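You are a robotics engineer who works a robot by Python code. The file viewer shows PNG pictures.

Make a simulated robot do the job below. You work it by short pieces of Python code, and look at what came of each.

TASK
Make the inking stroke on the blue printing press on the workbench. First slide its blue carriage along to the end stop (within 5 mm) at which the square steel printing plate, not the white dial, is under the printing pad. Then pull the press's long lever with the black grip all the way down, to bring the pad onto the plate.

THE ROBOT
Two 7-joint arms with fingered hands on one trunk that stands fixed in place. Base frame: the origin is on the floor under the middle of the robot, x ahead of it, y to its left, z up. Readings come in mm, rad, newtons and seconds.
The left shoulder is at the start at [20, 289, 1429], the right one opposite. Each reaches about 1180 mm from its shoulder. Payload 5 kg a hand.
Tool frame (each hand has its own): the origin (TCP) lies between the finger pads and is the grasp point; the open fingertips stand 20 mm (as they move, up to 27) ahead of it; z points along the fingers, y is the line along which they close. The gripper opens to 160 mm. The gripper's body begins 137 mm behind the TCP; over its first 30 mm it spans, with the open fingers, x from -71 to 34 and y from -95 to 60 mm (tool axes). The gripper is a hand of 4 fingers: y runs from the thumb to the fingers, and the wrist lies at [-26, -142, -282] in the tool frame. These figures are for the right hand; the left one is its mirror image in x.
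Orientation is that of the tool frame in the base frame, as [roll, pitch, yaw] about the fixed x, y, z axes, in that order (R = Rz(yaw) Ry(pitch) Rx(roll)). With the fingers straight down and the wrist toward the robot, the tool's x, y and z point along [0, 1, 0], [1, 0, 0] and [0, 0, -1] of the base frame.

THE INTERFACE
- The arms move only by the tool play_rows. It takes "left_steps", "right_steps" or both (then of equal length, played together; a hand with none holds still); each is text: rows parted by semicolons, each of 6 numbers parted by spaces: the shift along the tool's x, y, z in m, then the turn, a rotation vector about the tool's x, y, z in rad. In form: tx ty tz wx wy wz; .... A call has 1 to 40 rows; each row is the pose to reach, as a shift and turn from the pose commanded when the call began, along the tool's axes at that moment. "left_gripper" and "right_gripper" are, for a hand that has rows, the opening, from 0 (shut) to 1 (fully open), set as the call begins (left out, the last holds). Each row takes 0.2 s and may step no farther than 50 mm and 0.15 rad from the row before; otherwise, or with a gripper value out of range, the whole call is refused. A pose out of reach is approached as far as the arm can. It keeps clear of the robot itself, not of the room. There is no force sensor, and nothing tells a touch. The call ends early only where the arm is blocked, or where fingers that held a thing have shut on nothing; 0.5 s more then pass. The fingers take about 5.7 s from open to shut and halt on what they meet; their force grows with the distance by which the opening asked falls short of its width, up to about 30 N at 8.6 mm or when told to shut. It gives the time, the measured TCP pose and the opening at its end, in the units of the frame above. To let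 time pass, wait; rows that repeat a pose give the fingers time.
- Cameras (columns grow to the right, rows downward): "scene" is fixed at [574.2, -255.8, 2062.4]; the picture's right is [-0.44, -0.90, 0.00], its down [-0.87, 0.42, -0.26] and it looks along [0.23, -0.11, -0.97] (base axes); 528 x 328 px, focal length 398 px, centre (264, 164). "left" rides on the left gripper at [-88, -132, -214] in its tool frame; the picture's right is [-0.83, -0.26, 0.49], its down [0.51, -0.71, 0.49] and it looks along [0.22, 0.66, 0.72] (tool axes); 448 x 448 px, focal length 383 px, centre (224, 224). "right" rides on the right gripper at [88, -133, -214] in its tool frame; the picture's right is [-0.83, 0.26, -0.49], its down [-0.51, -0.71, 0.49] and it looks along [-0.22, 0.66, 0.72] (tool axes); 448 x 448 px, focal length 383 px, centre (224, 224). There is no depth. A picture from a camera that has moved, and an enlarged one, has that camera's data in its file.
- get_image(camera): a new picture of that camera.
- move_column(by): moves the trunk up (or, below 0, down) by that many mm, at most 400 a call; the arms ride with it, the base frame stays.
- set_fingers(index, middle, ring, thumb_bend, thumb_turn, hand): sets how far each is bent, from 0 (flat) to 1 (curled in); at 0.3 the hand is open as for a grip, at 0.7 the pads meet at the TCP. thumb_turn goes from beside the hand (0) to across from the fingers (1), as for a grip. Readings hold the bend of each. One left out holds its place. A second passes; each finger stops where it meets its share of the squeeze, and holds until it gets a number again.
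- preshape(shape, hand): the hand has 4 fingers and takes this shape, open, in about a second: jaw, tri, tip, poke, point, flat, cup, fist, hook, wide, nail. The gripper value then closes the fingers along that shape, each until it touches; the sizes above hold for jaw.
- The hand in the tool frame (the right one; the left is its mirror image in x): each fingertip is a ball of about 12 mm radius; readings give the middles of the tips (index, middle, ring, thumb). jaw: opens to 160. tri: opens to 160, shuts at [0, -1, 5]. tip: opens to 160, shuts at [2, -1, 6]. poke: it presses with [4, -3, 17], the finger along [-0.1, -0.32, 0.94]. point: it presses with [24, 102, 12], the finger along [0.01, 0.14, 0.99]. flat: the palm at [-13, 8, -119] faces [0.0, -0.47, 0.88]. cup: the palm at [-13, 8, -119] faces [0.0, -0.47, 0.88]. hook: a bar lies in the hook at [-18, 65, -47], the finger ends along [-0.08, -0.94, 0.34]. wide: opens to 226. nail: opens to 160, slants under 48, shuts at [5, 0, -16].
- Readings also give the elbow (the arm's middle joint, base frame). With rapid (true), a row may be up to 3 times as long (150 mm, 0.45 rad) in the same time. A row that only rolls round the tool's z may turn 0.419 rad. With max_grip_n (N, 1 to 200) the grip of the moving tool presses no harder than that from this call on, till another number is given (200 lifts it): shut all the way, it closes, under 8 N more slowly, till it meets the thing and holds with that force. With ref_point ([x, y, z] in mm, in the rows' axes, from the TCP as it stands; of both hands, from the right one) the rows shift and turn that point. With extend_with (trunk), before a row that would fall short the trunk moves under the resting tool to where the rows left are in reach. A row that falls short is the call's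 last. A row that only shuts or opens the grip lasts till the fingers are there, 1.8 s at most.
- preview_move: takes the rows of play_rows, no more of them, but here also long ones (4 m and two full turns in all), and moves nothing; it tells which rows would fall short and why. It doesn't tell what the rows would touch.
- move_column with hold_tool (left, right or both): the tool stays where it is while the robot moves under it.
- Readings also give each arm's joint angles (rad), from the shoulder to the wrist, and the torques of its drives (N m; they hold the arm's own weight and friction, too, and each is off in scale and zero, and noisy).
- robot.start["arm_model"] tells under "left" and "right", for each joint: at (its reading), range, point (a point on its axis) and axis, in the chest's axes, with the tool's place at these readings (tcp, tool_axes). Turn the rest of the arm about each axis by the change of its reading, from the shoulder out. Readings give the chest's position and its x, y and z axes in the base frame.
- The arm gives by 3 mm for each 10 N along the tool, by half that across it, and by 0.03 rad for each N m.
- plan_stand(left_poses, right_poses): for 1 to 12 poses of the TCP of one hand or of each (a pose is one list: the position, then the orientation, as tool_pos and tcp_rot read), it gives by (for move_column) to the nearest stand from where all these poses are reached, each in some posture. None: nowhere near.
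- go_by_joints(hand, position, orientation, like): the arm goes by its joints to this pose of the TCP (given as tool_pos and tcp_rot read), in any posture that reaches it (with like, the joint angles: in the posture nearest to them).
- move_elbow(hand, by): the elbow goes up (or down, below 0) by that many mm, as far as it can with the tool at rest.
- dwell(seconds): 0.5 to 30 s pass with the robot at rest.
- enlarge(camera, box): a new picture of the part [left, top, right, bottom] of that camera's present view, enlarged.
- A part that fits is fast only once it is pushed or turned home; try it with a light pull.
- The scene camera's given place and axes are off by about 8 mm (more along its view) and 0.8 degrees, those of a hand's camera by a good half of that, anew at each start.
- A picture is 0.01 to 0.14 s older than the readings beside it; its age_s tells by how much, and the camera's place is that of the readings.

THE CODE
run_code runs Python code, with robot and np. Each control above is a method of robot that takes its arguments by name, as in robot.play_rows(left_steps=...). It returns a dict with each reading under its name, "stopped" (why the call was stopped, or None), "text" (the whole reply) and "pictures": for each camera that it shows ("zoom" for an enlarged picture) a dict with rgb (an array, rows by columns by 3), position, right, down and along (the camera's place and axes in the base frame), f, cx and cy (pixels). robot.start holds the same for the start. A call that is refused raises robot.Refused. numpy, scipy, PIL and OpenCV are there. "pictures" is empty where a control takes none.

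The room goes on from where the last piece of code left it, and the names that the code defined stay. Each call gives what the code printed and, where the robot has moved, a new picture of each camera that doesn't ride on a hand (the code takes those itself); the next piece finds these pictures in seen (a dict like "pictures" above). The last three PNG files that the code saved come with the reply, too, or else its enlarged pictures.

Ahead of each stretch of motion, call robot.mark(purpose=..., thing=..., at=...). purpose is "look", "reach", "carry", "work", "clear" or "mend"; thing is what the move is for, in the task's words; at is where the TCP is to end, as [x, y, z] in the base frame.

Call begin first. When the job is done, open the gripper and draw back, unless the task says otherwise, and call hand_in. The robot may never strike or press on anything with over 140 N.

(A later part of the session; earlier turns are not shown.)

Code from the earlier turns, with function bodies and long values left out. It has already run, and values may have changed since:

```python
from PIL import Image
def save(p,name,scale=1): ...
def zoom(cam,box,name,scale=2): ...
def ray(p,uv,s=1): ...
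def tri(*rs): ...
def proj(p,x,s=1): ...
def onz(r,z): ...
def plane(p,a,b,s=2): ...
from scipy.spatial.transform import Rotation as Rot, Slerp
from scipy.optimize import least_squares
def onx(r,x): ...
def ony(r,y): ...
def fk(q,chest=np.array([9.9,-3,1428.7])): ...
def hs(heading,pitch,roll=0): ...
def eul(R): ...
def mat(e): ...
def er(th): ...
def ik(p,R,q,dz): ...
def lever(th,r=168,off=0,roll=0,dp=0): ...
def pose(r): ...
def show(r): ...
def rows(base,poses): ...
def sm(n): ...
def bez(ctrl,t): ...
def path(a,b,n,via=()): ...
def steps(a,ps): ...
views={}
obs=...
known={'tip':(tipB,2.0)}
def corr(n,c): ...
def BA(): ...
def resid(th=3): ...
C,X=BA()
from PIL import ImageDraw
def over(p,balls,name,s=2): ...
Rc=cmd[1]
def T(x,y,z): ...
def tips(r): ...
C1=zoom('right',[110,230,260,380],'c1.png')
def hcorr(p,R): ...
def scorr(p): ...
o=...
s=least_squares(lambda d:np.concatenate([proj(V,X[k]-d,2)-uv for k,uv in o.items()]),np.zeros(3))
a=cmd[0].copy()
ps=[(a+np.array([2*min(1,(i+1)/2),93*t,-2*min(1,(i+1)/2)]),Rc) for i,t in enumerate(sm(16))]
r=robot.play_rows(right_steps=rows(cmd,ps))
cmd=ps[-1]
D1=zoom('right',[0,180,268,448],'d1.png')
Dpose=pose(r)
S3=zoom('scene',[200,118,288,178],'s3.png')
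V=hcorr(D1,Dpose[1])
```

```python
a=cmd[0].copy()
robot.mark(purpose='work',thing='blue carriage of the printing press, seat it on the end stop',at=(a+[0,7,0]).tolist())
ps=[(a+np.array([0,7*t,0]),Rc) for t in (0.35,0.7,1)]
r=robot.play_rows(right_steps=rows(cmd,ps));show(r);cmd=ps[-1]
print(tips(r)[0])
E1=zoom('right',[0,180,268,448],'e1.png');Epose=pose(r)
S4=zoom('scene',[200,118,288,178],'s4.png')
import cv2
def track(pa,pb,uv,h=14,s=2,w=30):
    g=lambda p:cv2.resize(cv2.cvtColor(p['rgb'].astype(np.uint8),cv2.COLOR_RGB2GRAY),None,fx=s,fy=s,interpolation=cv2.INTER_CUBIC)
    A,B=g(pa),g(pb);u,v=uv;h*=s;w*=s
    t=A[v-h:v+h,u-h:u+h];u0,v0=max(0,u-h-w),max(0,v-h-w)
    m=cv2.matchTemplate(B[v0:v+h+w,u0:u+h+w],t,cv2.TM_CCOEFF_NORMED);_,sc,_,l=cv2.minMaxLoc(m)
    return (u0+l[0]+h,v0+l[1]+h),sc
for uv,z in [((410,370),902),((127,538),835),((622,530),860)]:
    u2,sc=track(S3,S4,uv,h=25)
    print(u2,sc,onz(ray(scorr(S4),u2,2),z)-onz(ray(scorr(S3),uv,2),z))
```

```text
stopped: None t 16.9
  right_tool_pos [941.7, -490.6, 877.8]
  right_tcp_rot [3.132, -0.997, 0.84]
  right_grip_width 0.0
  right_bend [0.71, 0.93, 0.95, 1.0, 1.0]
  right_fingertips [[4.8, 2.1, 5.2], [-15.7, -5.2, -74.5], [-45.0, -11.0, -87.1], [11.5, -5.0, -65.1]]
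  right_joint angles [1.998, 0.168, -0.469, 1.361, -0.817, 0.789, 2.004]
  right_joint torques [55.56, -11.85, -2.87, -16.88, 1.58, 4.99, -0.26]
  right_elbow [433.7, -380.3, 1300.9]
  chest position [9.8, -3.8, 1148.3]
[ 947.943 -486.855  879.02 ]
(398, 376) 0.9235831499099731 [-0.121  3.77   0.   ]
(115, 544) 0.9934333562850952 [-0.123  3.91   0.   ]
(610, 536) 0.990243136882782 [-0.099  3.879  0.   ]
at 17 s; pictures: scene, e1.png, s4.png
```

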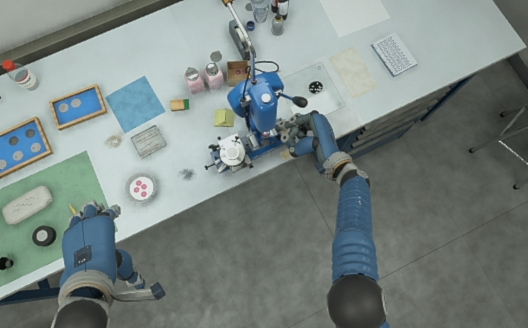

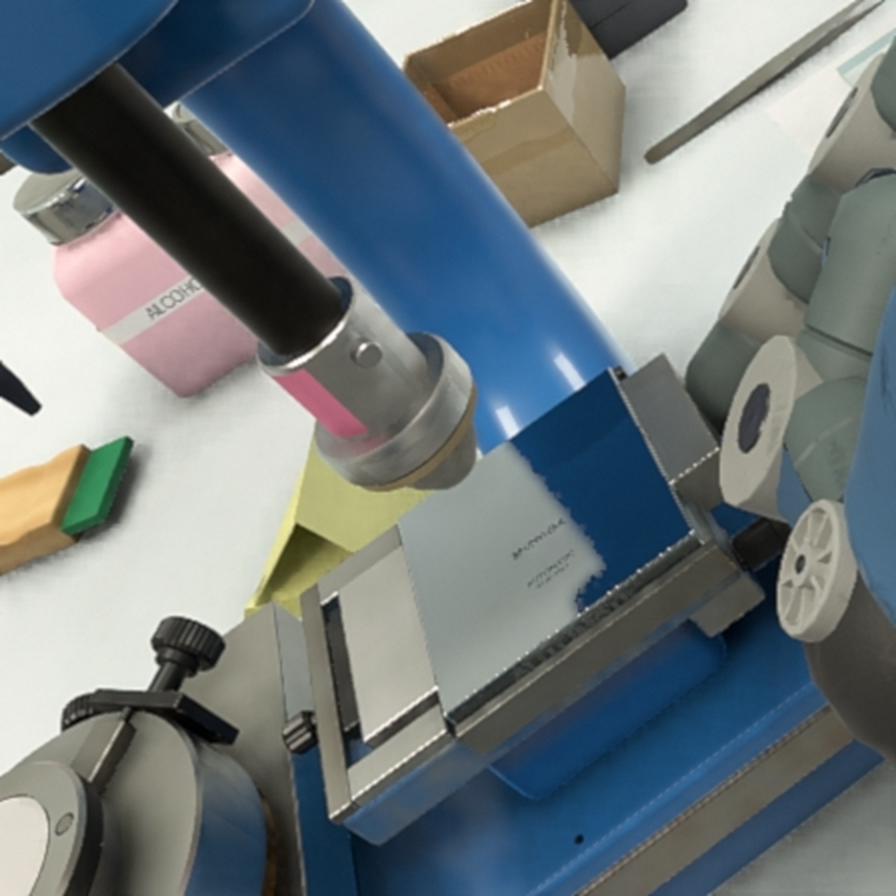

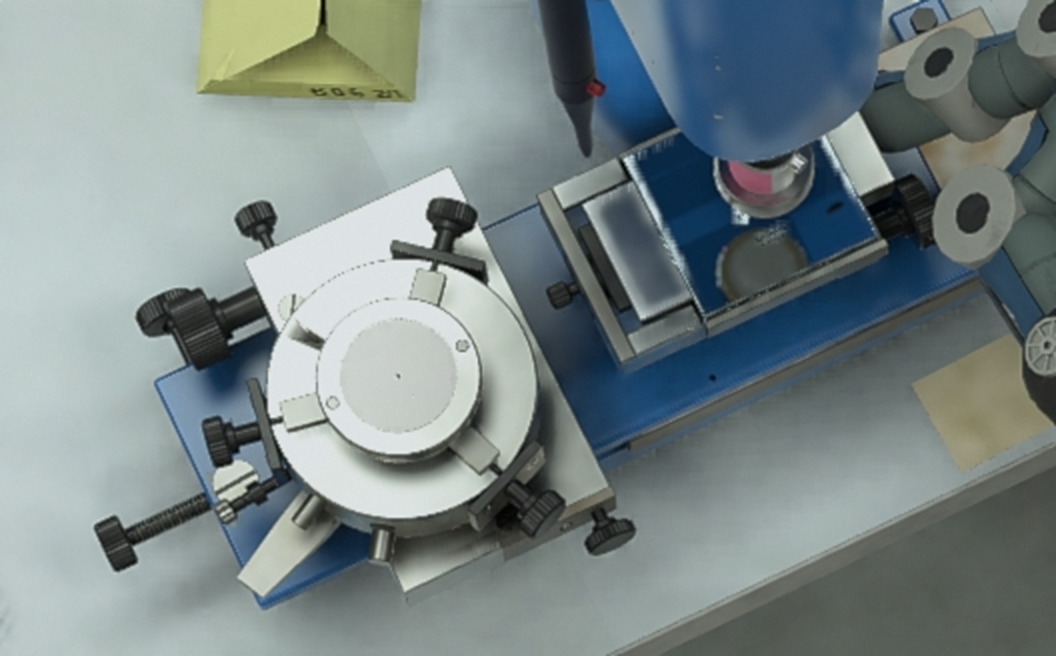

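```python
a=cmd[0].copy()
robot.mark(purpose='work',thing='blue carriage of the printing press, seat it on the end stop',at=(a+[0,3,0]).tolist())
ps=[(a+np.array([0,3,0]),Rc)]
r=robot.play_rows(right_steps=rows(cmd,ps));show(r);cmd=ps[-1]
print(tips(r)[0])
S5=zoom('scene',[200,118,288,178],'s5.png')
for uv,z in [((398,376),902),((115,544),835),((610,536),860),((590,110),990)]:
    u2,sc=track(S4,S5,uv,h=25)
    print(u2,sc,onz(ray(scorr(S5),u2,2),z)-onz(ray(scorr(S4),uv,2),z))
```

```text
stopped: None t 17.7
  right_tool_pos [941.6, -489.4, 878.7]
  right_tcp_rot [3.132, -0.994, 0.839]
  right_grip_width 0.0
  right_bend [0.71, 0.93, 0.95, 1.0, 1.0]
  right_fingertips [[4.3, 2.7, 6.1], [-15.7, -5.2, -74.5], [-45.0, -11.0, -87.1], [11.5, -5.0, -65.1]]
  right_joint angles [2.0, 0.164, -0.468, 1.368, -0.81, 0.787, 1.998]
  right_joint torques [56.11, -13.77, -1.67, -17.77, 1.14, 5.68, -0.22]
  right_elbow [431.9, -378.7, 1303.7]
  chest position [10.1, -3.3, 1149.4]
[ 948.621 -485.711  878.992]
(398, 376) 0.9898165464401245 [0. 0. 0.]
(115, 544) 0.9998292326927185 [0. 0. 0.]
(610, 536) 0.9995169639587402 [0. 0. 0.]
(590, 110) 0.9995986819267273 [0. 0. 0.]
at 18 s; pictures: scene, s5.png
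```

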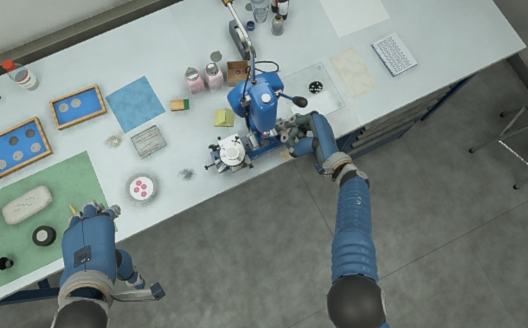

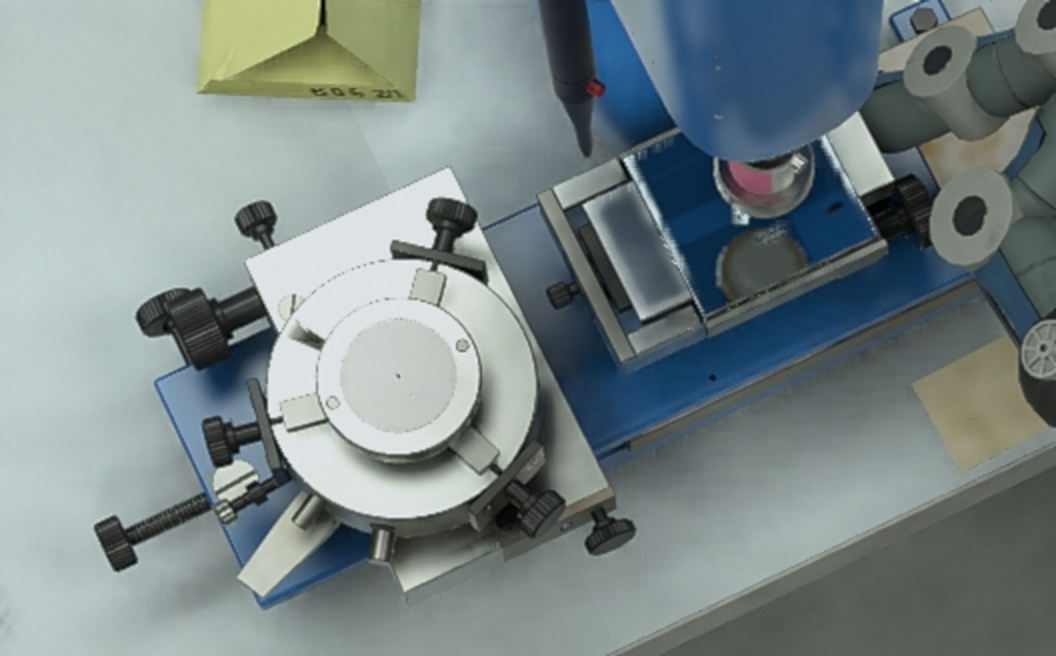

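```python
u=X['cap']-X['rodbase'];u/=np.linalg.norm(u);TH0=np.degrees(np.arctan2(-u[0],u[2]))
HUB=X['rodbase']-12.5*u;HUB[1]=-483.2;print(HUB,TH0)
def overl(p,name,s=2,th=None):
    th=TH0 if th is None else th
    im=Image.fromarray(p['rgb'].astype(np.uint8));im=im.resize((im.width*s,im.height*s),Image.LANCZOS);d=ImageDraw.Draw(im)
    for dy in (-9,9): d.line([tuple(proj(p,HUB+[12.5*np.cos(t),dy,12.5*np.sin(t)],s)) for t in np.linspace(0,2*np.pi,40)],fill=(255,0,0))
    for rr,ra in ((135,10),(160,12),(183,14),(200.6,6.5)):
        d.line([tuple(proj(p,HUB+rr*er(th)+ra*(np.cos(t)*er(th+90)+np.sin(t)*np.array([0,1,0])),s)) for t in np.linspace(0,2*np.pi,40)],fill=(255,0,0))
    im.save(name)
overl(corr('Z5',C),'o1.png');overl(corr('Z4',C),'o2.png')
for roll,dp in [(90,20),(70,20),(55,15),(45,20)]:
    G=lever(TH0,175,roll=roll,dp=dp)
    ps=[(np.array([900,-570,920.]),Rc),(np.array([800,-600,1100.]),hs(35,-50,30)),(G[0]-70*G[1][:,0],G[1]),G]+[lever(t,175,roll=roll,dp=dp) for t in np.arange(40,156,5)]
    print(roll,dp,robot.preview_move(right_steps=rows(cmd,ps))['text'])
```

```text
[ 953.181 -483.2   1139.259] 34.14431208057648
90 20 right hand would fall short: row 27, 28 (row 27: the arm is stretched; short by 5.0 mm and 0.017 rad; the last pose is in reach with the trunk moved by -150.0 mm; with extend_with the robot looks for a place from which the rows are in reach)
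right fingertips at the last pose, as now bent (base frame): [[879.0, -477.0, 988.0], [829.0, -498.0, 925.0], [824.0, -527.0, 912.0], [835.0, -471.0, 932.0]]
70 20 right hand would fall short: row 28 (row 28: the arm is stretched; short by 17.0 mm and 0.087 rad; the last pose is in reach with the trunk moved by -100.0 mm; with extend_with the robot looks for a place from which the rows are in reach)
right fingertips at the last pose, as now bent (base frame): [[878.0, -478.0, 989.0], [833.0, -495.0, 921.0], [834.0, -520.0, 902.0], [832.0, -470.0, 935.0]]
55 15 right hand would fall short: row 27, 28 (row 27: the arm is stretched; short by 4.0 mm and 0.017 rad; the last pose is in reach with the trunk moved by -150.0 mm; with extend_with the robot looks for a place from which the rows are in reach)
right fingertips at the last pose, as now bent (base frame): [[876.0, -479.0, 990.0], [840.0, -492.0, 916.0], [848.0, -512.0, 893.0], [834.0, -470.0, 933.0]]
45 20 right hand would fall short: row 28 (row 28: the arm is stretched; short by 4.0 mm and 0.017 rad; the last pose is in reach with the trunk moved by -50.0 mm; with extend_with the robot looks for a place from which the rows are in reach)
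right fingertips at the last pose, as now bent (base frame): [[877.0, -480.0, 990.0], [836.0, -489.0, 918.0], [844.0, -506.0, 892.0], [828.0, -471.0, 939.0]]
at 18 s; pictures: scene, o1.png, o2.png
```

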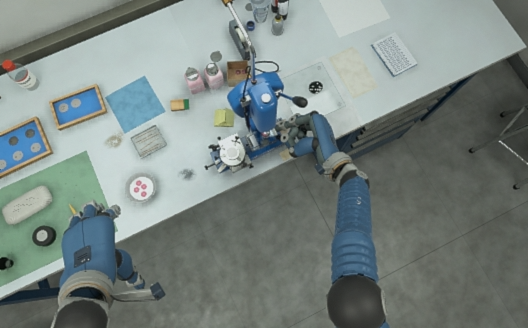

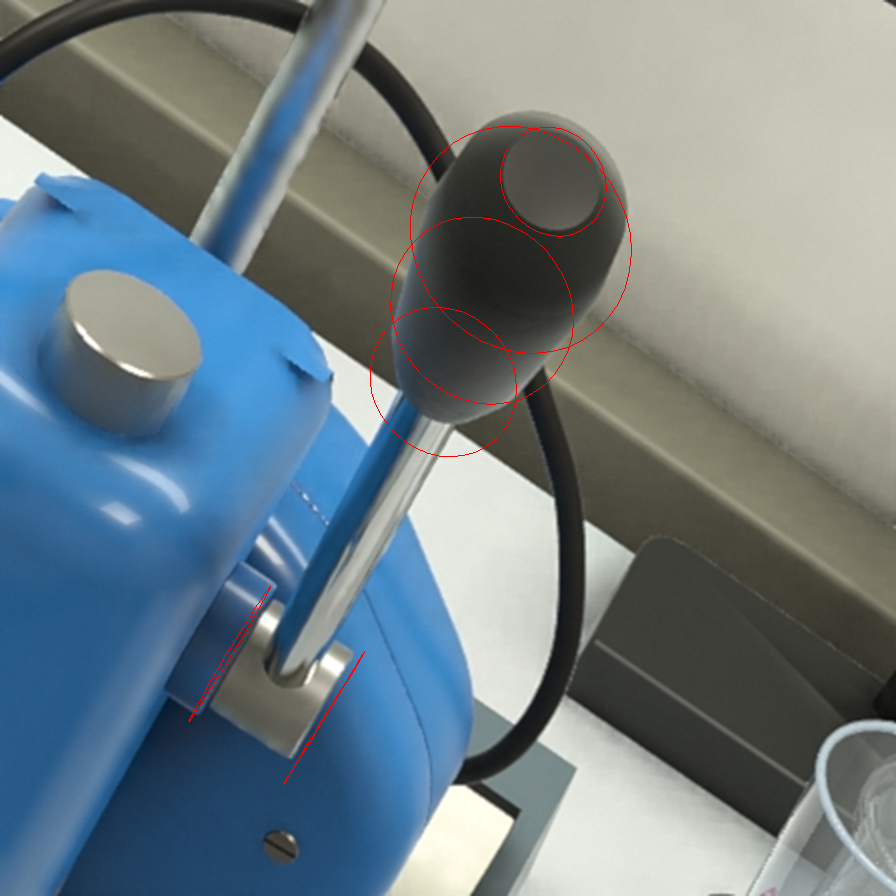

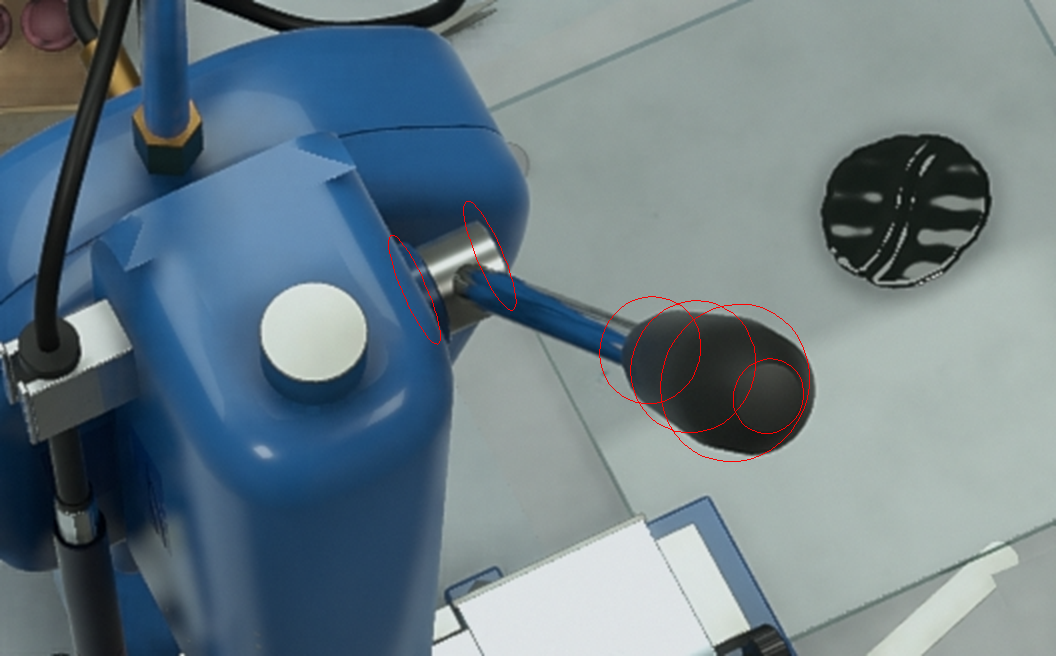

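```python
print(tri(ray(corr('Z5',C),(283,680),2),ray(corr('Z4',C),(465,277),2)))
HUB=X['rodbase']-10.3*u;HUB[1]=-483.1;print(HUB)
W=(np.array([865,-580,965.]),hs(42,-38,10))
robot.mark(purpose='clear',thing='blue carriage of the printing press',at=W[0].tolist())
ps=path(cmd,W,8,via=[cmd[0]+[-5,-70,8]])
print(steps(cmd,ps))
r=robot.play_rows(right_steps=rows(cmd,ps));show(r);cmd=ps[-1]
print('err',pose(r)[0]-cmd[0],Rot.from_matrix(pose(r)[1]@cmd[1].T).as_rotvec())
ROLL,DP,RG=70,18,176
G=lever(TH0,RG,roll=ROLL,dp=DP)
robot.mark(purpose='reach',thing="black grip of the press's long lever",at=G[0].tolist())
r=robot.preshape(shape='tri',hand='right');show(r)
print('err',pose(r)[0]-cmd[0],Rot.from_matrix(pose(r)[1]@cmd[1].T).as_rotvec())
S6=zoom('scene',[200,118,288,178],'s6.png')
for uv,z in [((398,376),902),((115,544),835),((610,536),860)]:
    u2,sc=track(S4,S6,uv,h=25);print(u2,sc)
F0=robot.get_image(camera='right')['pictures']['right'];save(F0,'r.png',2)
```

```text
(array([ 949.   , -483.829, 1144.13 ]), [0.2, 0.2])
[ 951.946 -483.1   1141.079]
(np.float64(29.850130018746107), 0.030735908879914623)
stopped: None t 19.9
  right_tool_pos [863.0, -578.3, 966.6]
  right_tcp_rot [2.917, -0.889, 1.018]
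  right_grip_width 0.0
  right_bend [0.71, 0.93, 0.95, 1.0, 1.0]
  right_fingertips [[6.0, 1.3, 5.1], [-15.7, -5.2, -74.5], [-45.0, -11.0, -87.1], [11.5, -5.0, -65.1]]
  right_joint angles [2.189, 0.185, -0.649, 1.562, -0.888, 0.908, 1.888]
  right_joint torques [50.51, -12.31, -8.86, -17.36, 3.13, 3.61, -0.08]
  right_elbow [391.8, -393.7, 1384.0]
  chest position [11.3, -5.3, 1149.0]
err [-2.   1.7  1.6] [-0.001 -0.003  0.001]
stopped: None t 20.8
  right_tool_pos [864.2, -578.3, 966.7]
  right_tcp_rot [2.914, -0.891, 1.023]
  right_grip_width 149.2
  right_bend [0.31, 0.34, 0.95, 0.34, 0.98]
  right_fingertips [[14.7, 89.9, 6.1], [-15.9, 84.1, 7.3], [-45.0, -11.0, -87.1], [0.2, -89.2, 3.7]]
  right_joint angles [2.19, 0.187, -0.649, 1.56, -0.89, 0.911, 1.888]
  right_joint torques [51.27, -13.87, -8.64, -17.02, 3.36, 3.57, -0.22]
  right_elbow [391.8, -393.7, 1384.0]
  chest position [11.2, -5.2, 1149.0]
err [-0.8  1.7  1.7] [-0.001 -0.006  0.004]
(398, 376) 0.9889426827430725
(115, 544) 0.9998087882995605
(610, 536) 0.998493492603302
at 21 s; pictures: scene, s6.png, r.png
```

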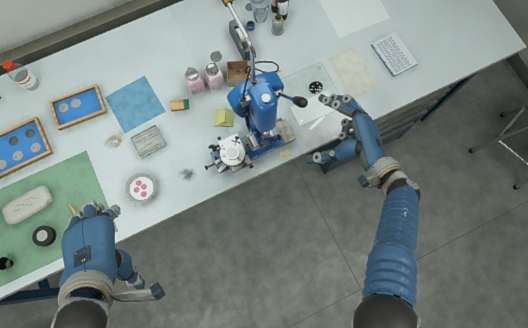

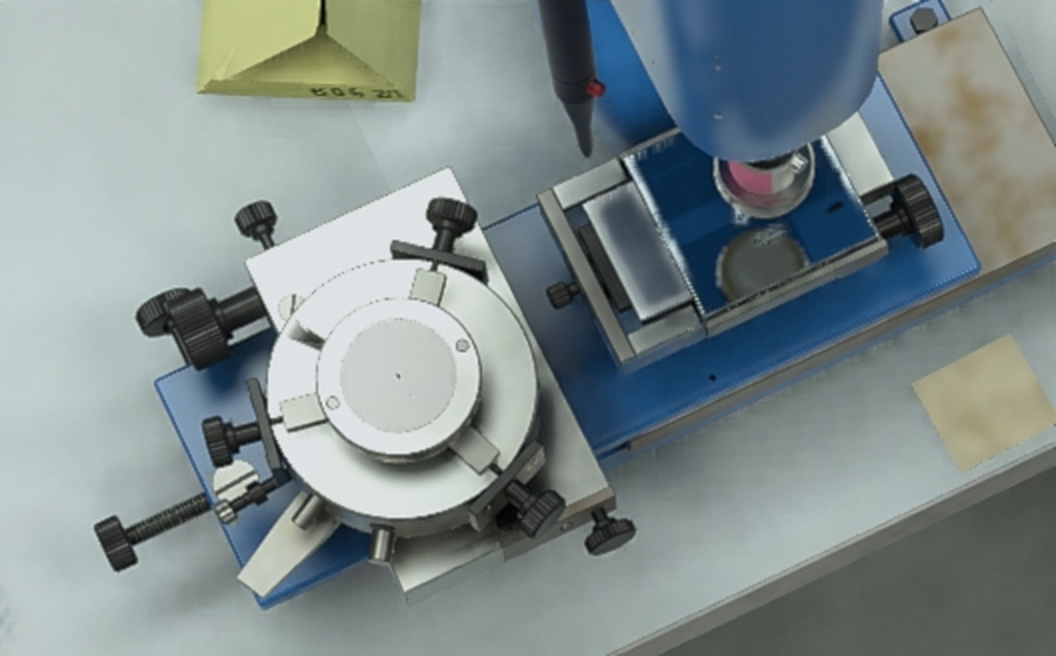

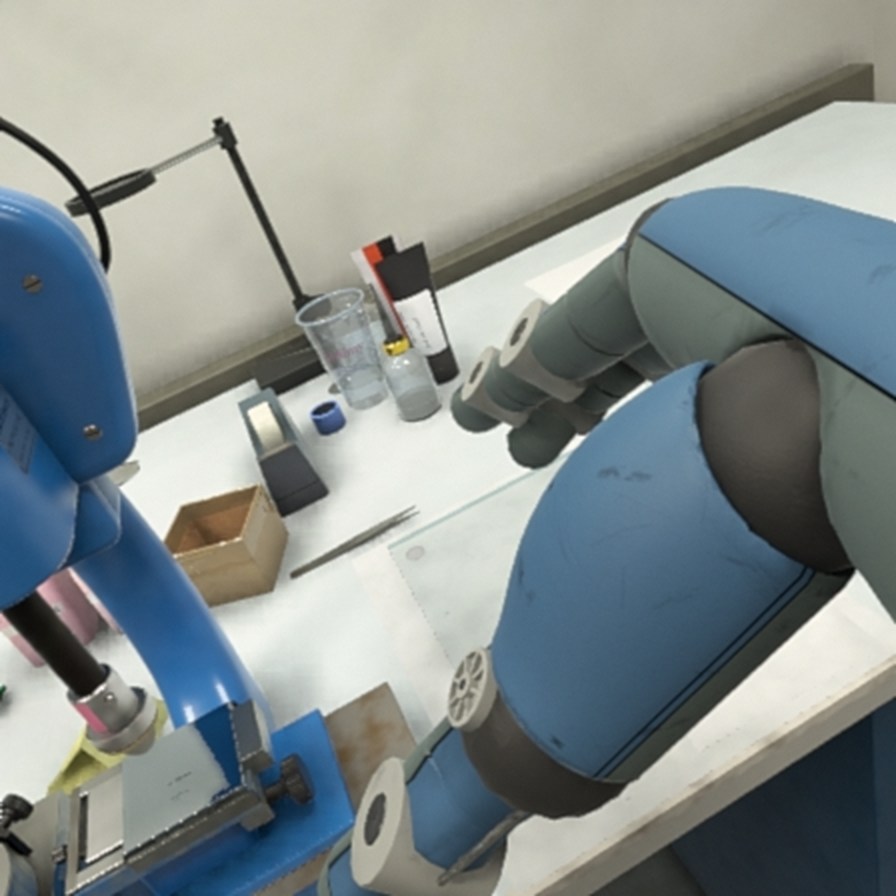

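```python
cmd=(cmd[0]+np.array([-1.8,1.6,1.8]),cmd[1])
def handpts(w):
    h=w/2+12;out=[]
    for ch in ([(15,h,6,13),(15,h+15,-55,17),(13,45,-110,20)],[(-16,h,6,13),(-16,h+15,-55,17),(-16,45,-110,20)],[(0,-h,4,13),(0,-h-8,-45,17),(5,-65,-95,22),(10,-50,-150,30)],[(-45,-11,-87,13),(-45,10,-45,17),(-45,50,-60,17)],[(-20,-5,-165,58),(-26,-142,-282,55)],[(88,-133,-214,35),(0,-110,-240,20)]):
        for a,b in zip(ch[:-1],ch[1:]): out+=list(np.linspace(a,b,8))
    return np.array(out)
ob=[np.r_[HUB+rr*er(TH0),5 if rr<145 else 12.5] for rr in np.arange(0,191,5)]+[np.r_[935,-439,z,38] for z in range(1030,1180,10)]+[np.r_[x,-495,z,30] for z in range(1030,1160,15) for x in (990,1020)]+[np.r_[990,-439,z,8] for z in range(1180,1500,15)]
ob=np.array(ob)
def clear(P,w):
    H=handpts(w);Q=P[0]+H[:,:3]@P[1].T
    return (np.linalg.norm(Q[:,None]-ob[None,:,:3],axis=2)-H[:,3][:,None]-ob[None,:,3]).min()
print(G)
n=22;ts=sm(n);S=Slerp([0,1],Rot.from_matrix([cmd[1],G[1]]))
ctrl=[cmd[0],np.array([825,-610,1120]),G[0]-135*G[1][:,0]-35*G[1][:,2],G[0]]
ps=[(bez(ctrl,t),S(min(1,np.sin(min(1,t/0.92)*np.pi/2)*0.5+0.5*min(1,t/0.92))).as_matrix()) for t in ts]
print(steps(cmd,ps))
for i,P in enumerate(ps): print(P[0].round(),round(clear(P,max(66,160-28*0.2*i))),round(clear(P,160)),round(clear(P,66)))
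print(robot.preview_move(right_steps=rows(cmd,ps))['text'])
```

```text
(array([ 853.161, -483.1  , 1286.742]), array([[ 0.329,  0.903,  0.278],
       [ 0.94 , -0.342,  0.   ],
       [ 0.095,  0.261, -0.961]]))
(np.float64(29.225896261080617), 0.06667203655802321)
[ 863. -579.  970.] 105 105 98
[ 861. -581.  978.] 104 104 98
[ 857. -583.  990.] 103 104 98
[ 854. -586. 1007.] 103 106 100
[ 849. -589. 1028.] 106 108 104
[ 844. -592. 1053.] 108 111 108
[ 839. -594. 1079.] 111 112 112
[ 834. -596. 1108.] 112 113 115
[ 830. -596. 1137.] 113 112 117
[ 826. -594. 1165.] 115 114 110
[ 824. -590. 1192.] 106 110 100
[ 822. -584. 1217.] 93 102 86
[ 823. -576. 1238.] 78 96 73
[ 824. -566. 1256.] 66 89 61
[ 827. -554. 1269.] 53 80 49
[ 831. -540. 1279.] 41 74 38
[ 836. -527. 1285.] 30 68 28
[ 841. -513. 1288.] 21 56 21
[ 846. -501. 1288.] 17 44 17
[ 850. -492. 1288.] 17 35 17
[ 852. -485. 1287.] 17 28 17
[ 853. -483. 1287.] 17 26 17
every row is in reach
right fingertips at the last pose, as now bent (base frame): [[940.0, -498.0, 1307.0], [931.0, -528.0, 1302.0], [802.0, -521.0, 1362.0], [768.0, -451.0, 1258.0]]
at 23 s; pictures: scene
```

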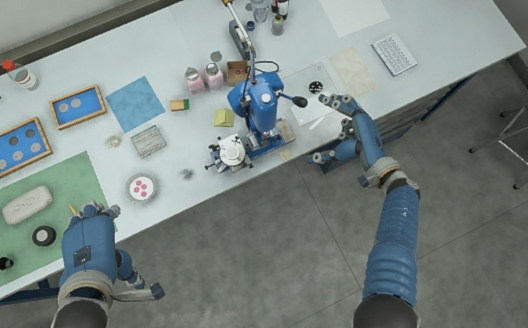

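```python
n=18;ts=sm(n)
ps=[(bez(ctrl,t),S(min(1,np.sin(min(1,t/0.92)*np.pi/2)*0.5+0.5*min(1,t/0.92))).as_matrix()) for t in ts]
r=robot.play_rows(right_steps=rows(cmd,ps),right_gripper=0.4);show(r);cmd=ps[-1]
print('err',pose(r)[0]-cmd[0],Rot.from_matrix(pose(r)[1]@cmd[1].T).as_rotvec())
G0=robot.get_image(camera='right')['pictures']['right'];Gpose=pose(r);save(G0,'r.png',2)
G1=zoom('right',[100,180,300,380],'g1.png');overl(hcorr(G1,Gpose[1]),'g1.png')
S7=zoom('scene',[250,65,360,135],'s7.png')
```

```text
stopped: None t 29.3
  right_tool_pos [850.6, -483.2, 1286.6]
  right_tcp_rot [2.873, -0.099, 1.235]
  right_grip_width 64.6
  right_bend [0.54, 0.54, 0.95, 0.53, 1.0]
  right_fingertips [[15.2, 43.5, 5.8], [-14.9, 44.3, 6.0], [-45.0, -11.0, -87.1], [0.6, -45.7, 3.7]]
  right_joint angles [2.409, -0.318, -1.089, 1.29, -1.799, 0.902, 2.541]
  right_joint torques [50.04, -3.01, -17.95, -16.08, 2.9, -3.5, 0.14]
  right_elbow [322.7, -178.3, 1460.5]
  chest position [9.5, -0.9, 1146.6]
err [-2.561 -0.1   -0.142] [ 0.003 -0.004  0.   ]
at 29 s; pictures: scene, r.png, g1.png, s7.png
```

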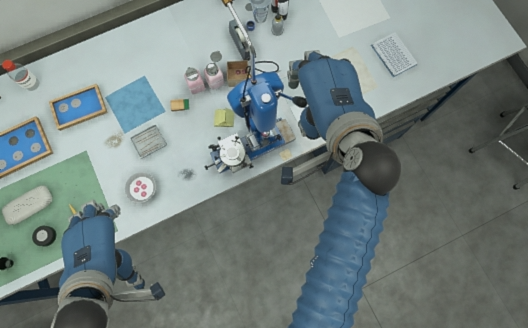

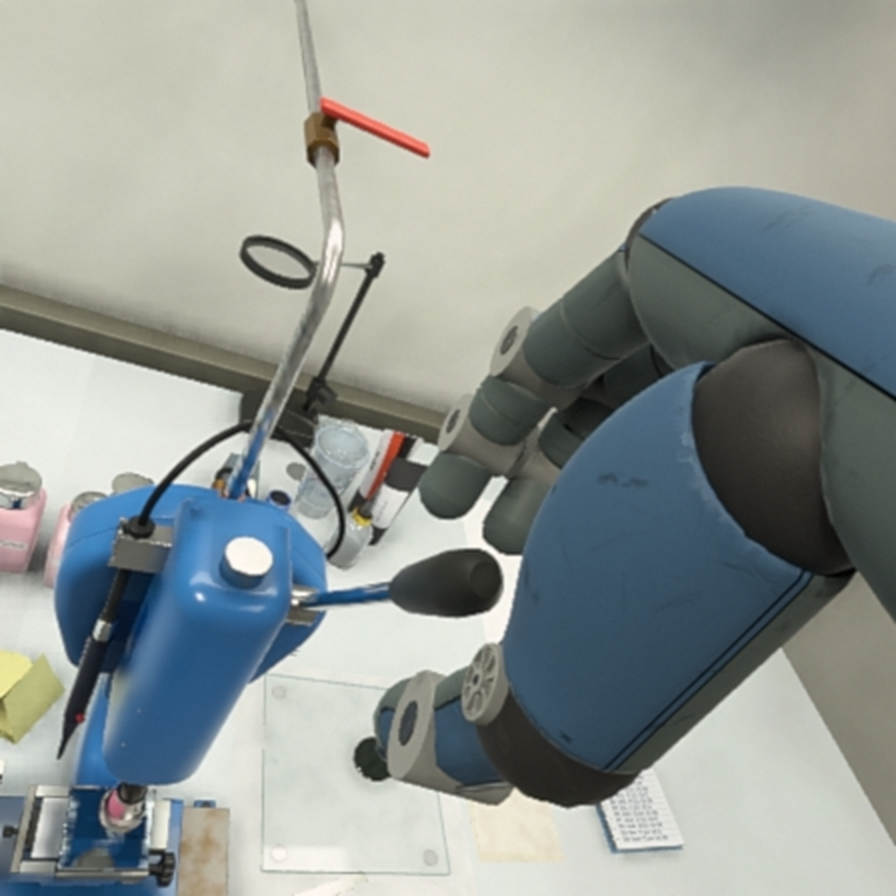

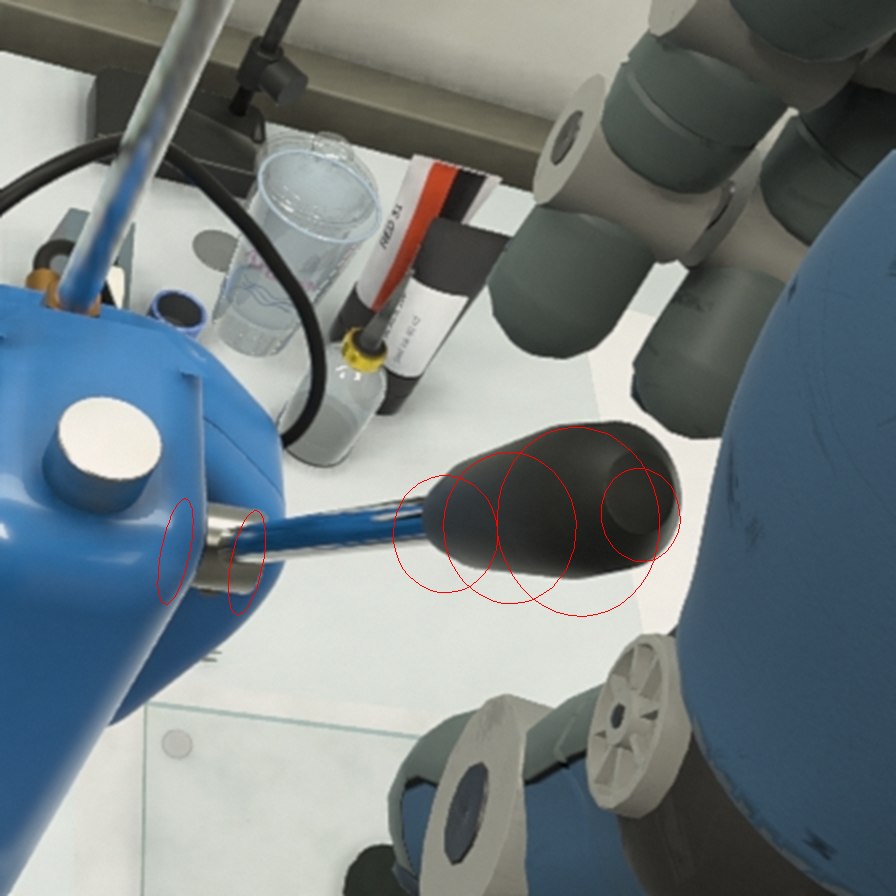

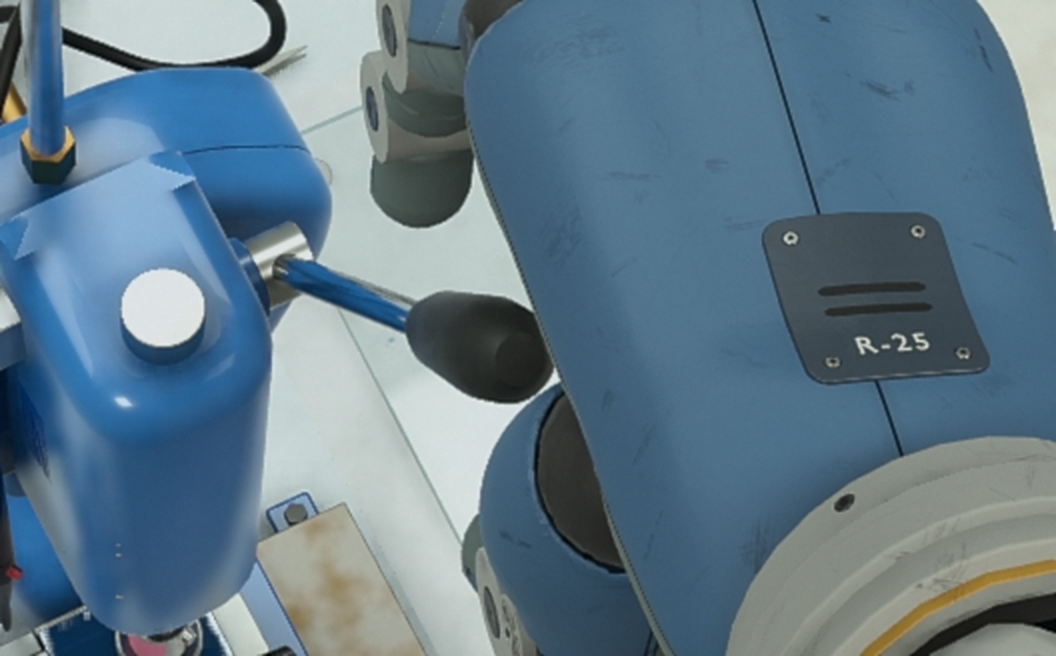

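```python
for n in ('G0','G1'): views[n]=(globals()[n],'G',Gpose[1])
for k,uv in {'cap':(640,495),'topknob':(110,437),'rodbase':(232,547),'foot':(177,744),'bluecap':(180,311)}.items(): obs[k]['G1']=uv
obs['pen']['G0']=(60,756)
import inspect
def BA():
    gs=['s','h']+sorted({v[1] for v in views.values()}-{'s'});ks=list(obs)
    sig=np.array([[5]*3+[.009]*3,[3]*3+[.005]*3]+[[1.]*3+[.002]*3]*(len(gs)-2))
    X0=[X[k] for k in ks]
    def un(x): return dict(zip(gs,x[:6*len(gs)].reshape(-1,6)*sig)),dict(zip(ks,x[6*len(gs):].reshape(-1,3)))
    def f(x):
        c,X=un(x);V={n:corr(n,c) for n in views};res=[x[:6*len(gs)]]
        for k in ks:
            for n,uv in obs[k].items(): res.append((proj(V[n],X[k],2)-uv)/2.)
            if k in known: res.append((X[k]-known[k][0])/known[k][1])
        return np.concatenate(res)
    s=least_squares(f,np.r_[np.zeros(6*len(gs)),np.ravel(X0)],loss='soft_l1',x_scale='jac')
    print('cost',s.cost,'max',abs(s.fun).max());return un(s.x)
C,X=BA();resid()
for k,v in C.items(): print(k,v[:3],np.degrees(v[3:]))
for k in ('cap','rodbase','topknob','padscrew','text','dial'): print(k,X[k].round(1))
G2=zoom('right',[20,370,100,448],'g2.png')
```

```text
cost 22.822545137327452 max 2.8373455059777024
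blockFront Z6 [ 4.7 -2.8]
p1 Z6 [-1.2 -3.2]
p2 Z6 [3.  1.7]
p2 A1 [-1.9 -3.2]
t2 Z1 [ 3.2 -1. ]
rodbase Z5 [-5.   0.2]
s [ 1.914 -6.091 14.187] [ 0.235  0.102 -0.215]
h [-2.005 -4.723 -0.172] [-0.036  0.006 -0.112]
0 [-0.078  0.653 -0.414] [-0.048 -0.01   0.061]
A [ 0.169 -0.012 -0.006] [ 0.    -0.023  0.001]
B [-0.146 -0.08   0.11 ] [ 0.006  0.024 -0.059]
G [-0.131 -1.09   0.269] [ 0.034  0.009 -0.019]
cap [ 841.3 -482.2 1306. ]
rodbase [ 946.6 -482.4 1150.1]
topknob [ 932.1 -438.4 1195.9]
padscrew [ 924.5 -444.   954.8]
text [ 937.9 -528.1  886.9]
dial [ 933.1 -413.3  903.6]
at 29 s; pictures: g2.png
```

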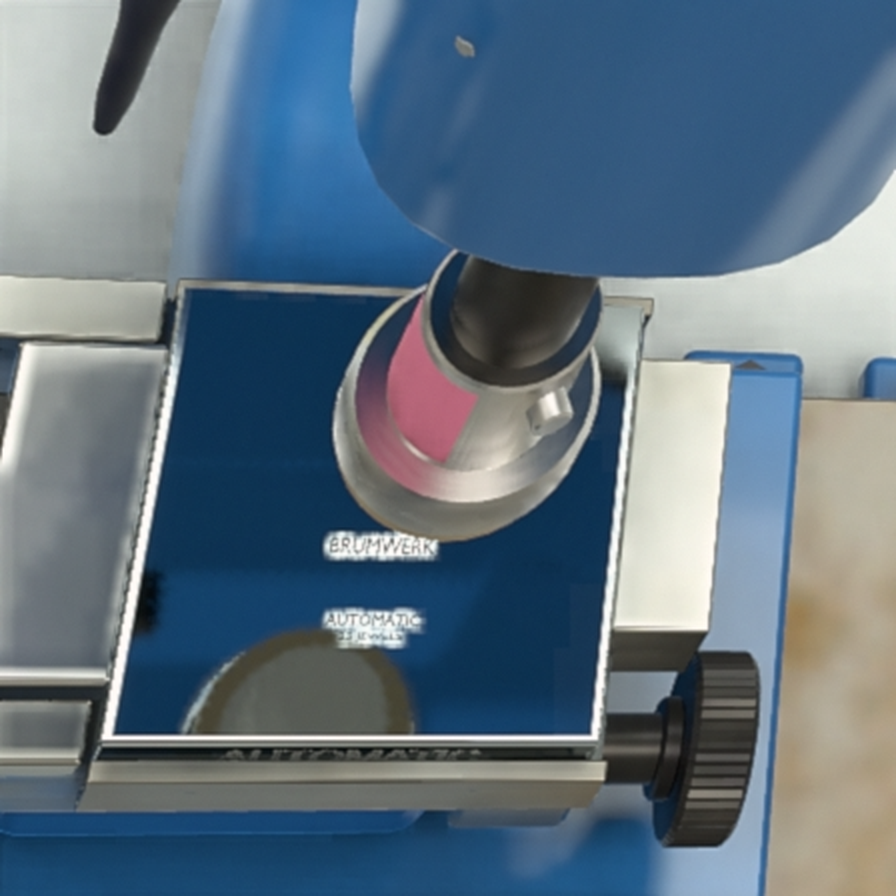

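```python
u=X['cap']-X['rodbase'];u/=np.linalg.norm(u);TH0=np.degrees(np.arctan2(-u[0],u[2]))
HUB=X['rodbase']-10.3*u;HUB[1]=-482.4;print(HUB,TH0)
cmd=(cmd[0]+np.array([-2.4,0,0]),cmd[1]);rG=r
G=lever(TH0,RG,roll=ROLL,dp=DP)
r=robot.play_rows(right_steps=rows(cmd,[G]*9),right_gripper=0.0);show(r);cmd=G
print('err',pose(r)[0]-cmd[0],Rot.from_matrix(pose(r)[1]@cmd[1].T).as_rotvec())
H1=zoom('right',[100,180,300,380],'h1.png');Hpose=pose(r)
S8=zoom('scene',[250,65,360,135],'s8.png')
```

```text
[ 952.317 -482.4   1141.594] 34.02749321852961
stopped: None t 31.6
  right_tool_pos [854.1, -482.6, 1286.9]
  right_tcp_rot [2.874, -0.099, 1.236]
  right_grip_width 13.3
  right_bend [0.66, 0.7, 0.95, 0.65, 1.0]
  right_fingertips [[15.4, 19.9, 6.8], [-14.7, 12.6, 6.7], [-45.0, -11.0, -87.1], [0.0, -23.1, 4.4]]
  right_joint angles [2.403, -0.316, -1.089, 1.279, -1.799, 0.902, 2.548]
  right_joint torques [48.95, -3.87, -17.75, -16.96, 2.88, -3.34, 0.15]
  right_elbow [321.9, -179.6, 1459.6]
  chest position [9.6, -1.0, 1146.6]
err [ 0.271 -0.2   -0.557] [ 0.003 -0.005  0.001]
at 32 s; pictures: scene, h1.png, s8.png
```

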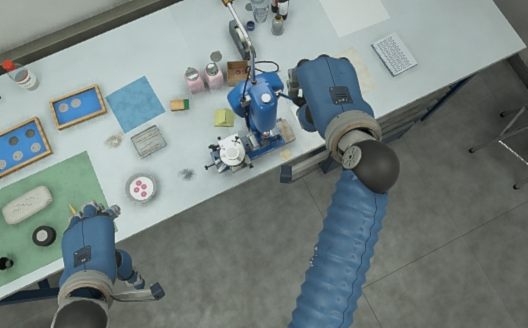

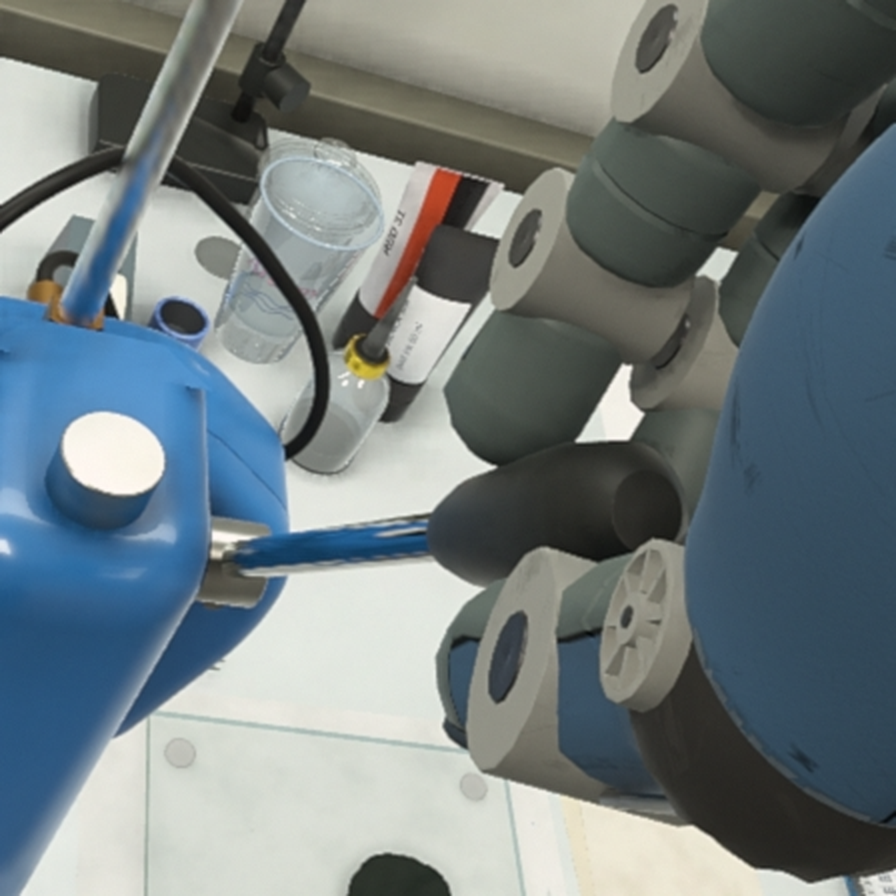

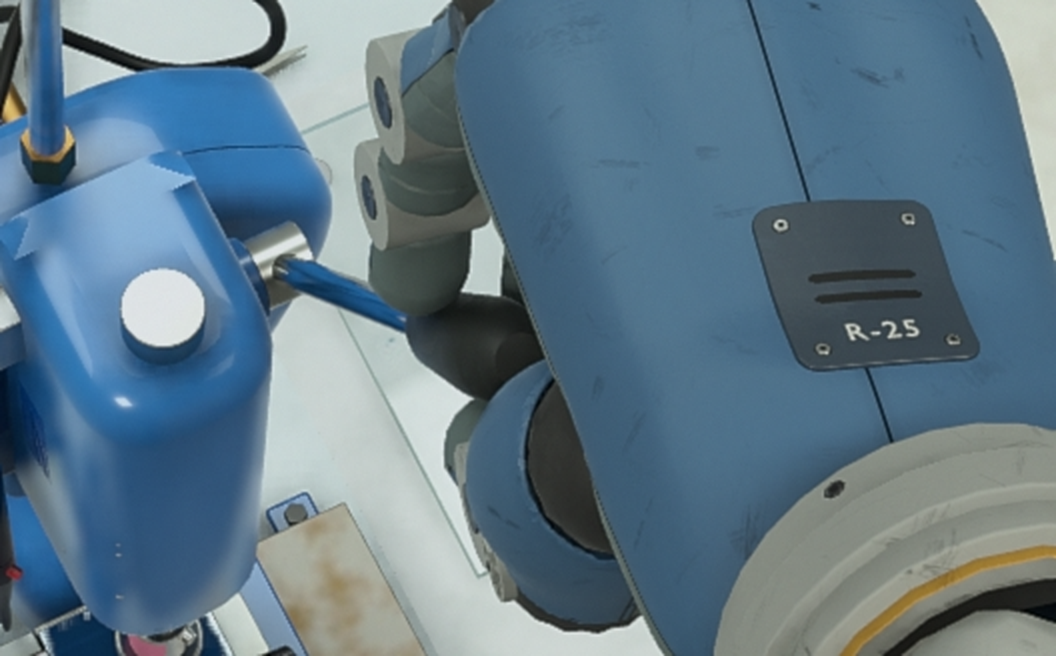

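```python
rH=r
def arc(a,b,n): return [lever(a+(b-a)*t,RG,roll=ROLL,dp=DP) for t in sm(n)]
TH=76
ps=arc(TH0,TH,14)
robot.mark(purpose='work',thing="press's long lever with the black grip, pull it down",at=ps[-1][0].tolist())
r=robot.play_rows(right_steps=rows(cmd,ps));show(r);cmd=ps[-1]
print('err',pose(r)[0]-cmd[0],Rot.from_matrix(pose(r)[1]@cmd[1].T).as_rotvec())
I0=robot.get_image(camera='right')['pictures']['right'];Ipose=pose(r);save(I0,'r.png',2);rI=r
I1=zoom('right',[100,180,300,380],'i1.png')
S9=zoom('scene',[200,118,288,178],'s9.png')
```

```text
stopped: None t 34.9
  right_tool_pos [782.0, -482.4, 1186.9]
  right_tcp_rot [2.136, -0.299, 1.384]
  right_grip_width 7.9
  right_bend [0.65, 0.71, 1.0, 0.66, 1.0]
  right_fingertips [[16.5, 19.8, 6.8], [-15.3, 7.6, 5.1], [-45.2, -6.8, -102.6], [1.6, -17.9, 4.4]]
  right_joint angles [2.564, -0.204, -0.592, 2.143, -0.173, 1.168, 0.853]
  right_joint torques [36.53, -4.23, -10.2, -13.7, 1.97, 3.5, -0.24]
  right_elbow [285.0, -215.8, 1503.1]
  chest position [8.4, -1.6, 1148.6]
err [0.455 0.    2.728] [ 0.001 -0.021 -0.003]
at 35 s; pictures: scene, r.png, i1.png, s9.png
```

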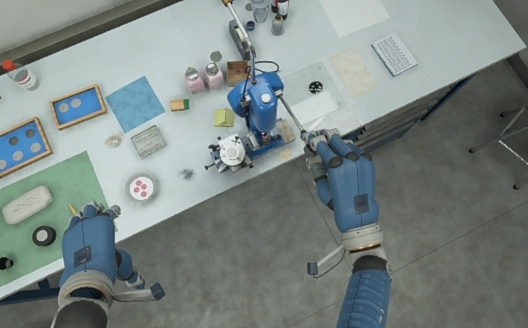

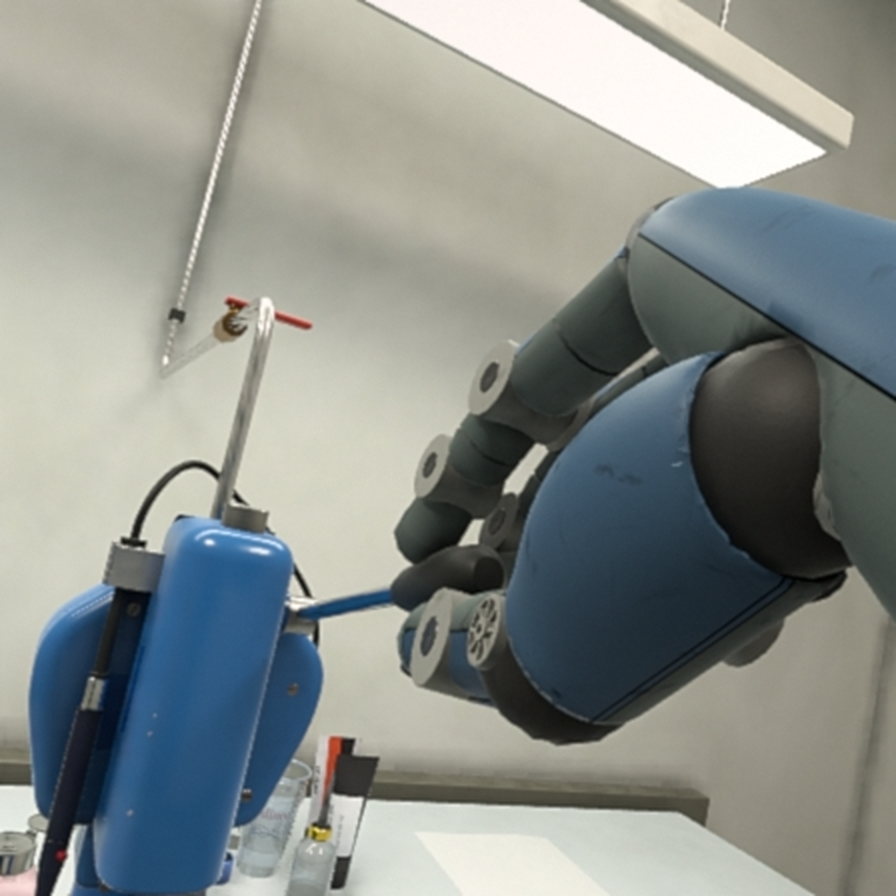

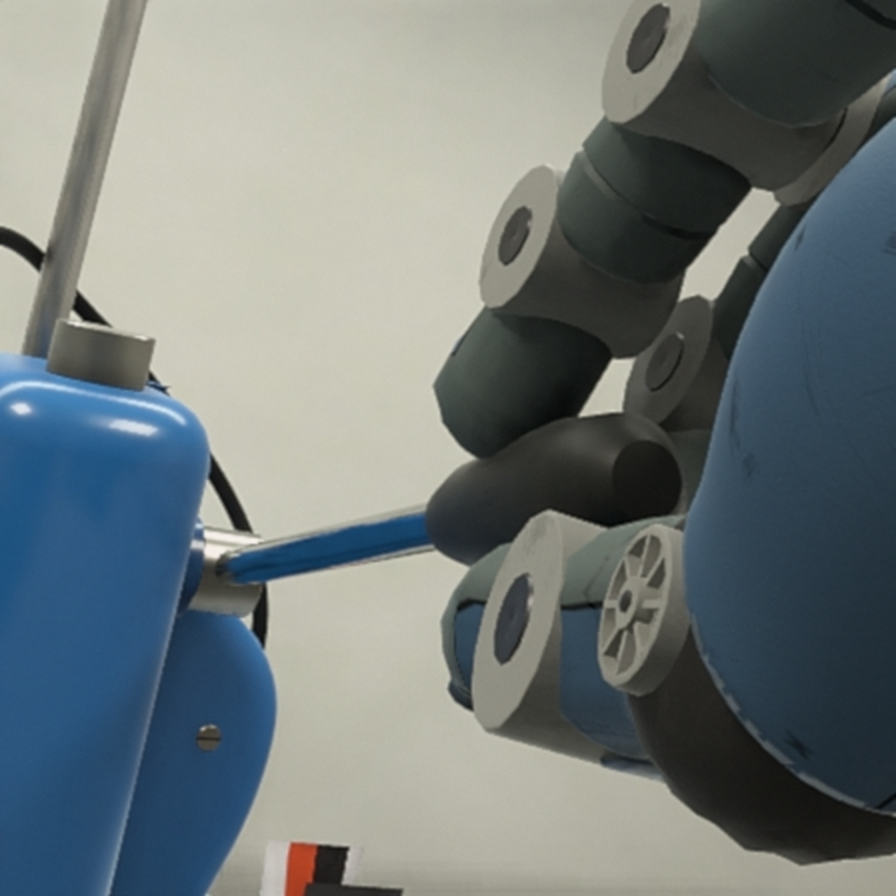

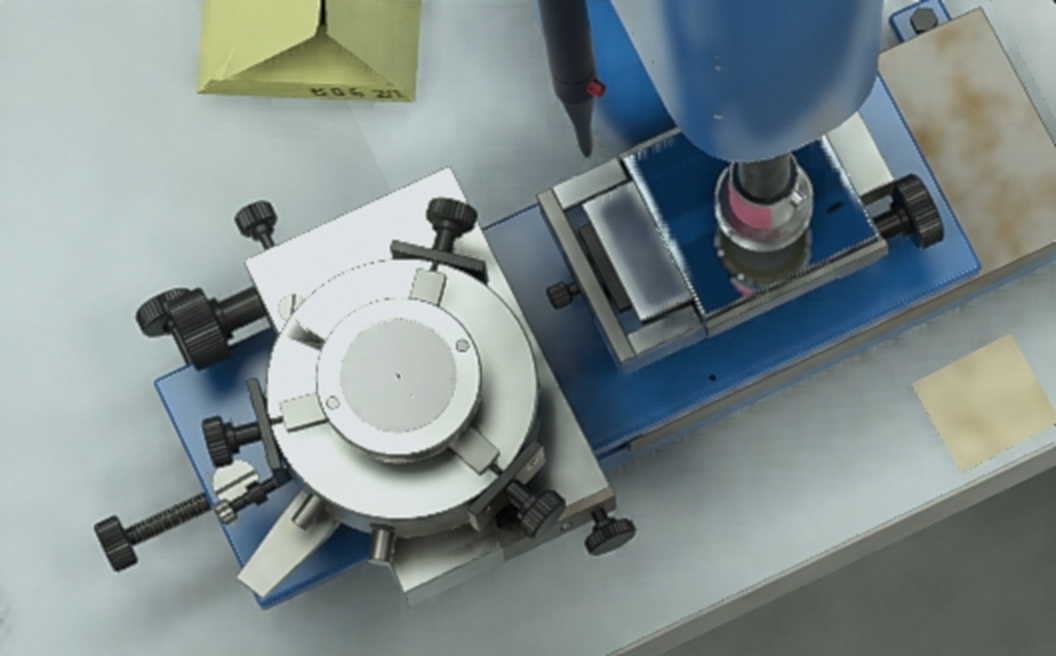

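```python
def crop(p,box,s=8):
    return Image.fromarray(p['rgb'].astype(np.uint8)).crop(box).resize(((box[2]-box[0])*s,(box[3]-box[1])*s),Image.BICUBIC)
def side(ims,name):
    W=sum(i.width for i in ims);o=Image.new('RGB',(W,ims[0].height));x=0
    for i in ims:o.paste(i,(x,0));x+=i.width
    o.save(name)
bx=(345,65,420,165)
side([crop(S6,bx),crop(S9,bx)],'c.png')
V=scorr(S9)
for dz in (0,-10,-20,-30,-40): print(dz,(proj(V,X['padscrew']+[0,0,dz])-bx[:2])*8)
S10=zoom('scene',[265,85,361,145+10],'s10.png')
Lc=robot.get_image(camera='left')['pictures']['left']
print(proj(Lc,(933,-439,900)))
# pad tip at rest, from the two low views
VA=corr('A2',C);VE=hcorr(E1,Epose[1])
def rings(p,rs,box,s=2):
    im=Image.fromarray(p['rgb'].astype(np.uint8));im=im.resize((im.width*6,im.height*6),Image.LANCZOS);d=ImageDraw.Draw(im)
    for z,ra in rs: d.line([tuple(proj(p,np.array([933.3+ra*np.cos(t),-438.6+ra*np.sin(t),z]),6)) for t in np.linspace(0,2*np.pi,40)],fill=(255,0,0))
    return im.crop([b*3 for b in box])
rs=[(933,13),(925,8),(920,.5)]
side([rings(VA,rs,(520,150,720,350)),rings(VE,rs,(300,320,500,520))],'d.png')
```

```text
0 [428.247 129.789]
-10 [427.038 178.08 ]
-20 [425.848 225.595]
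-30 [424.677 272.353]
-40 [423.524 318.373]
[612.311  64.201]
at 35 s; pictures: c.png, s10.png, d.png
```

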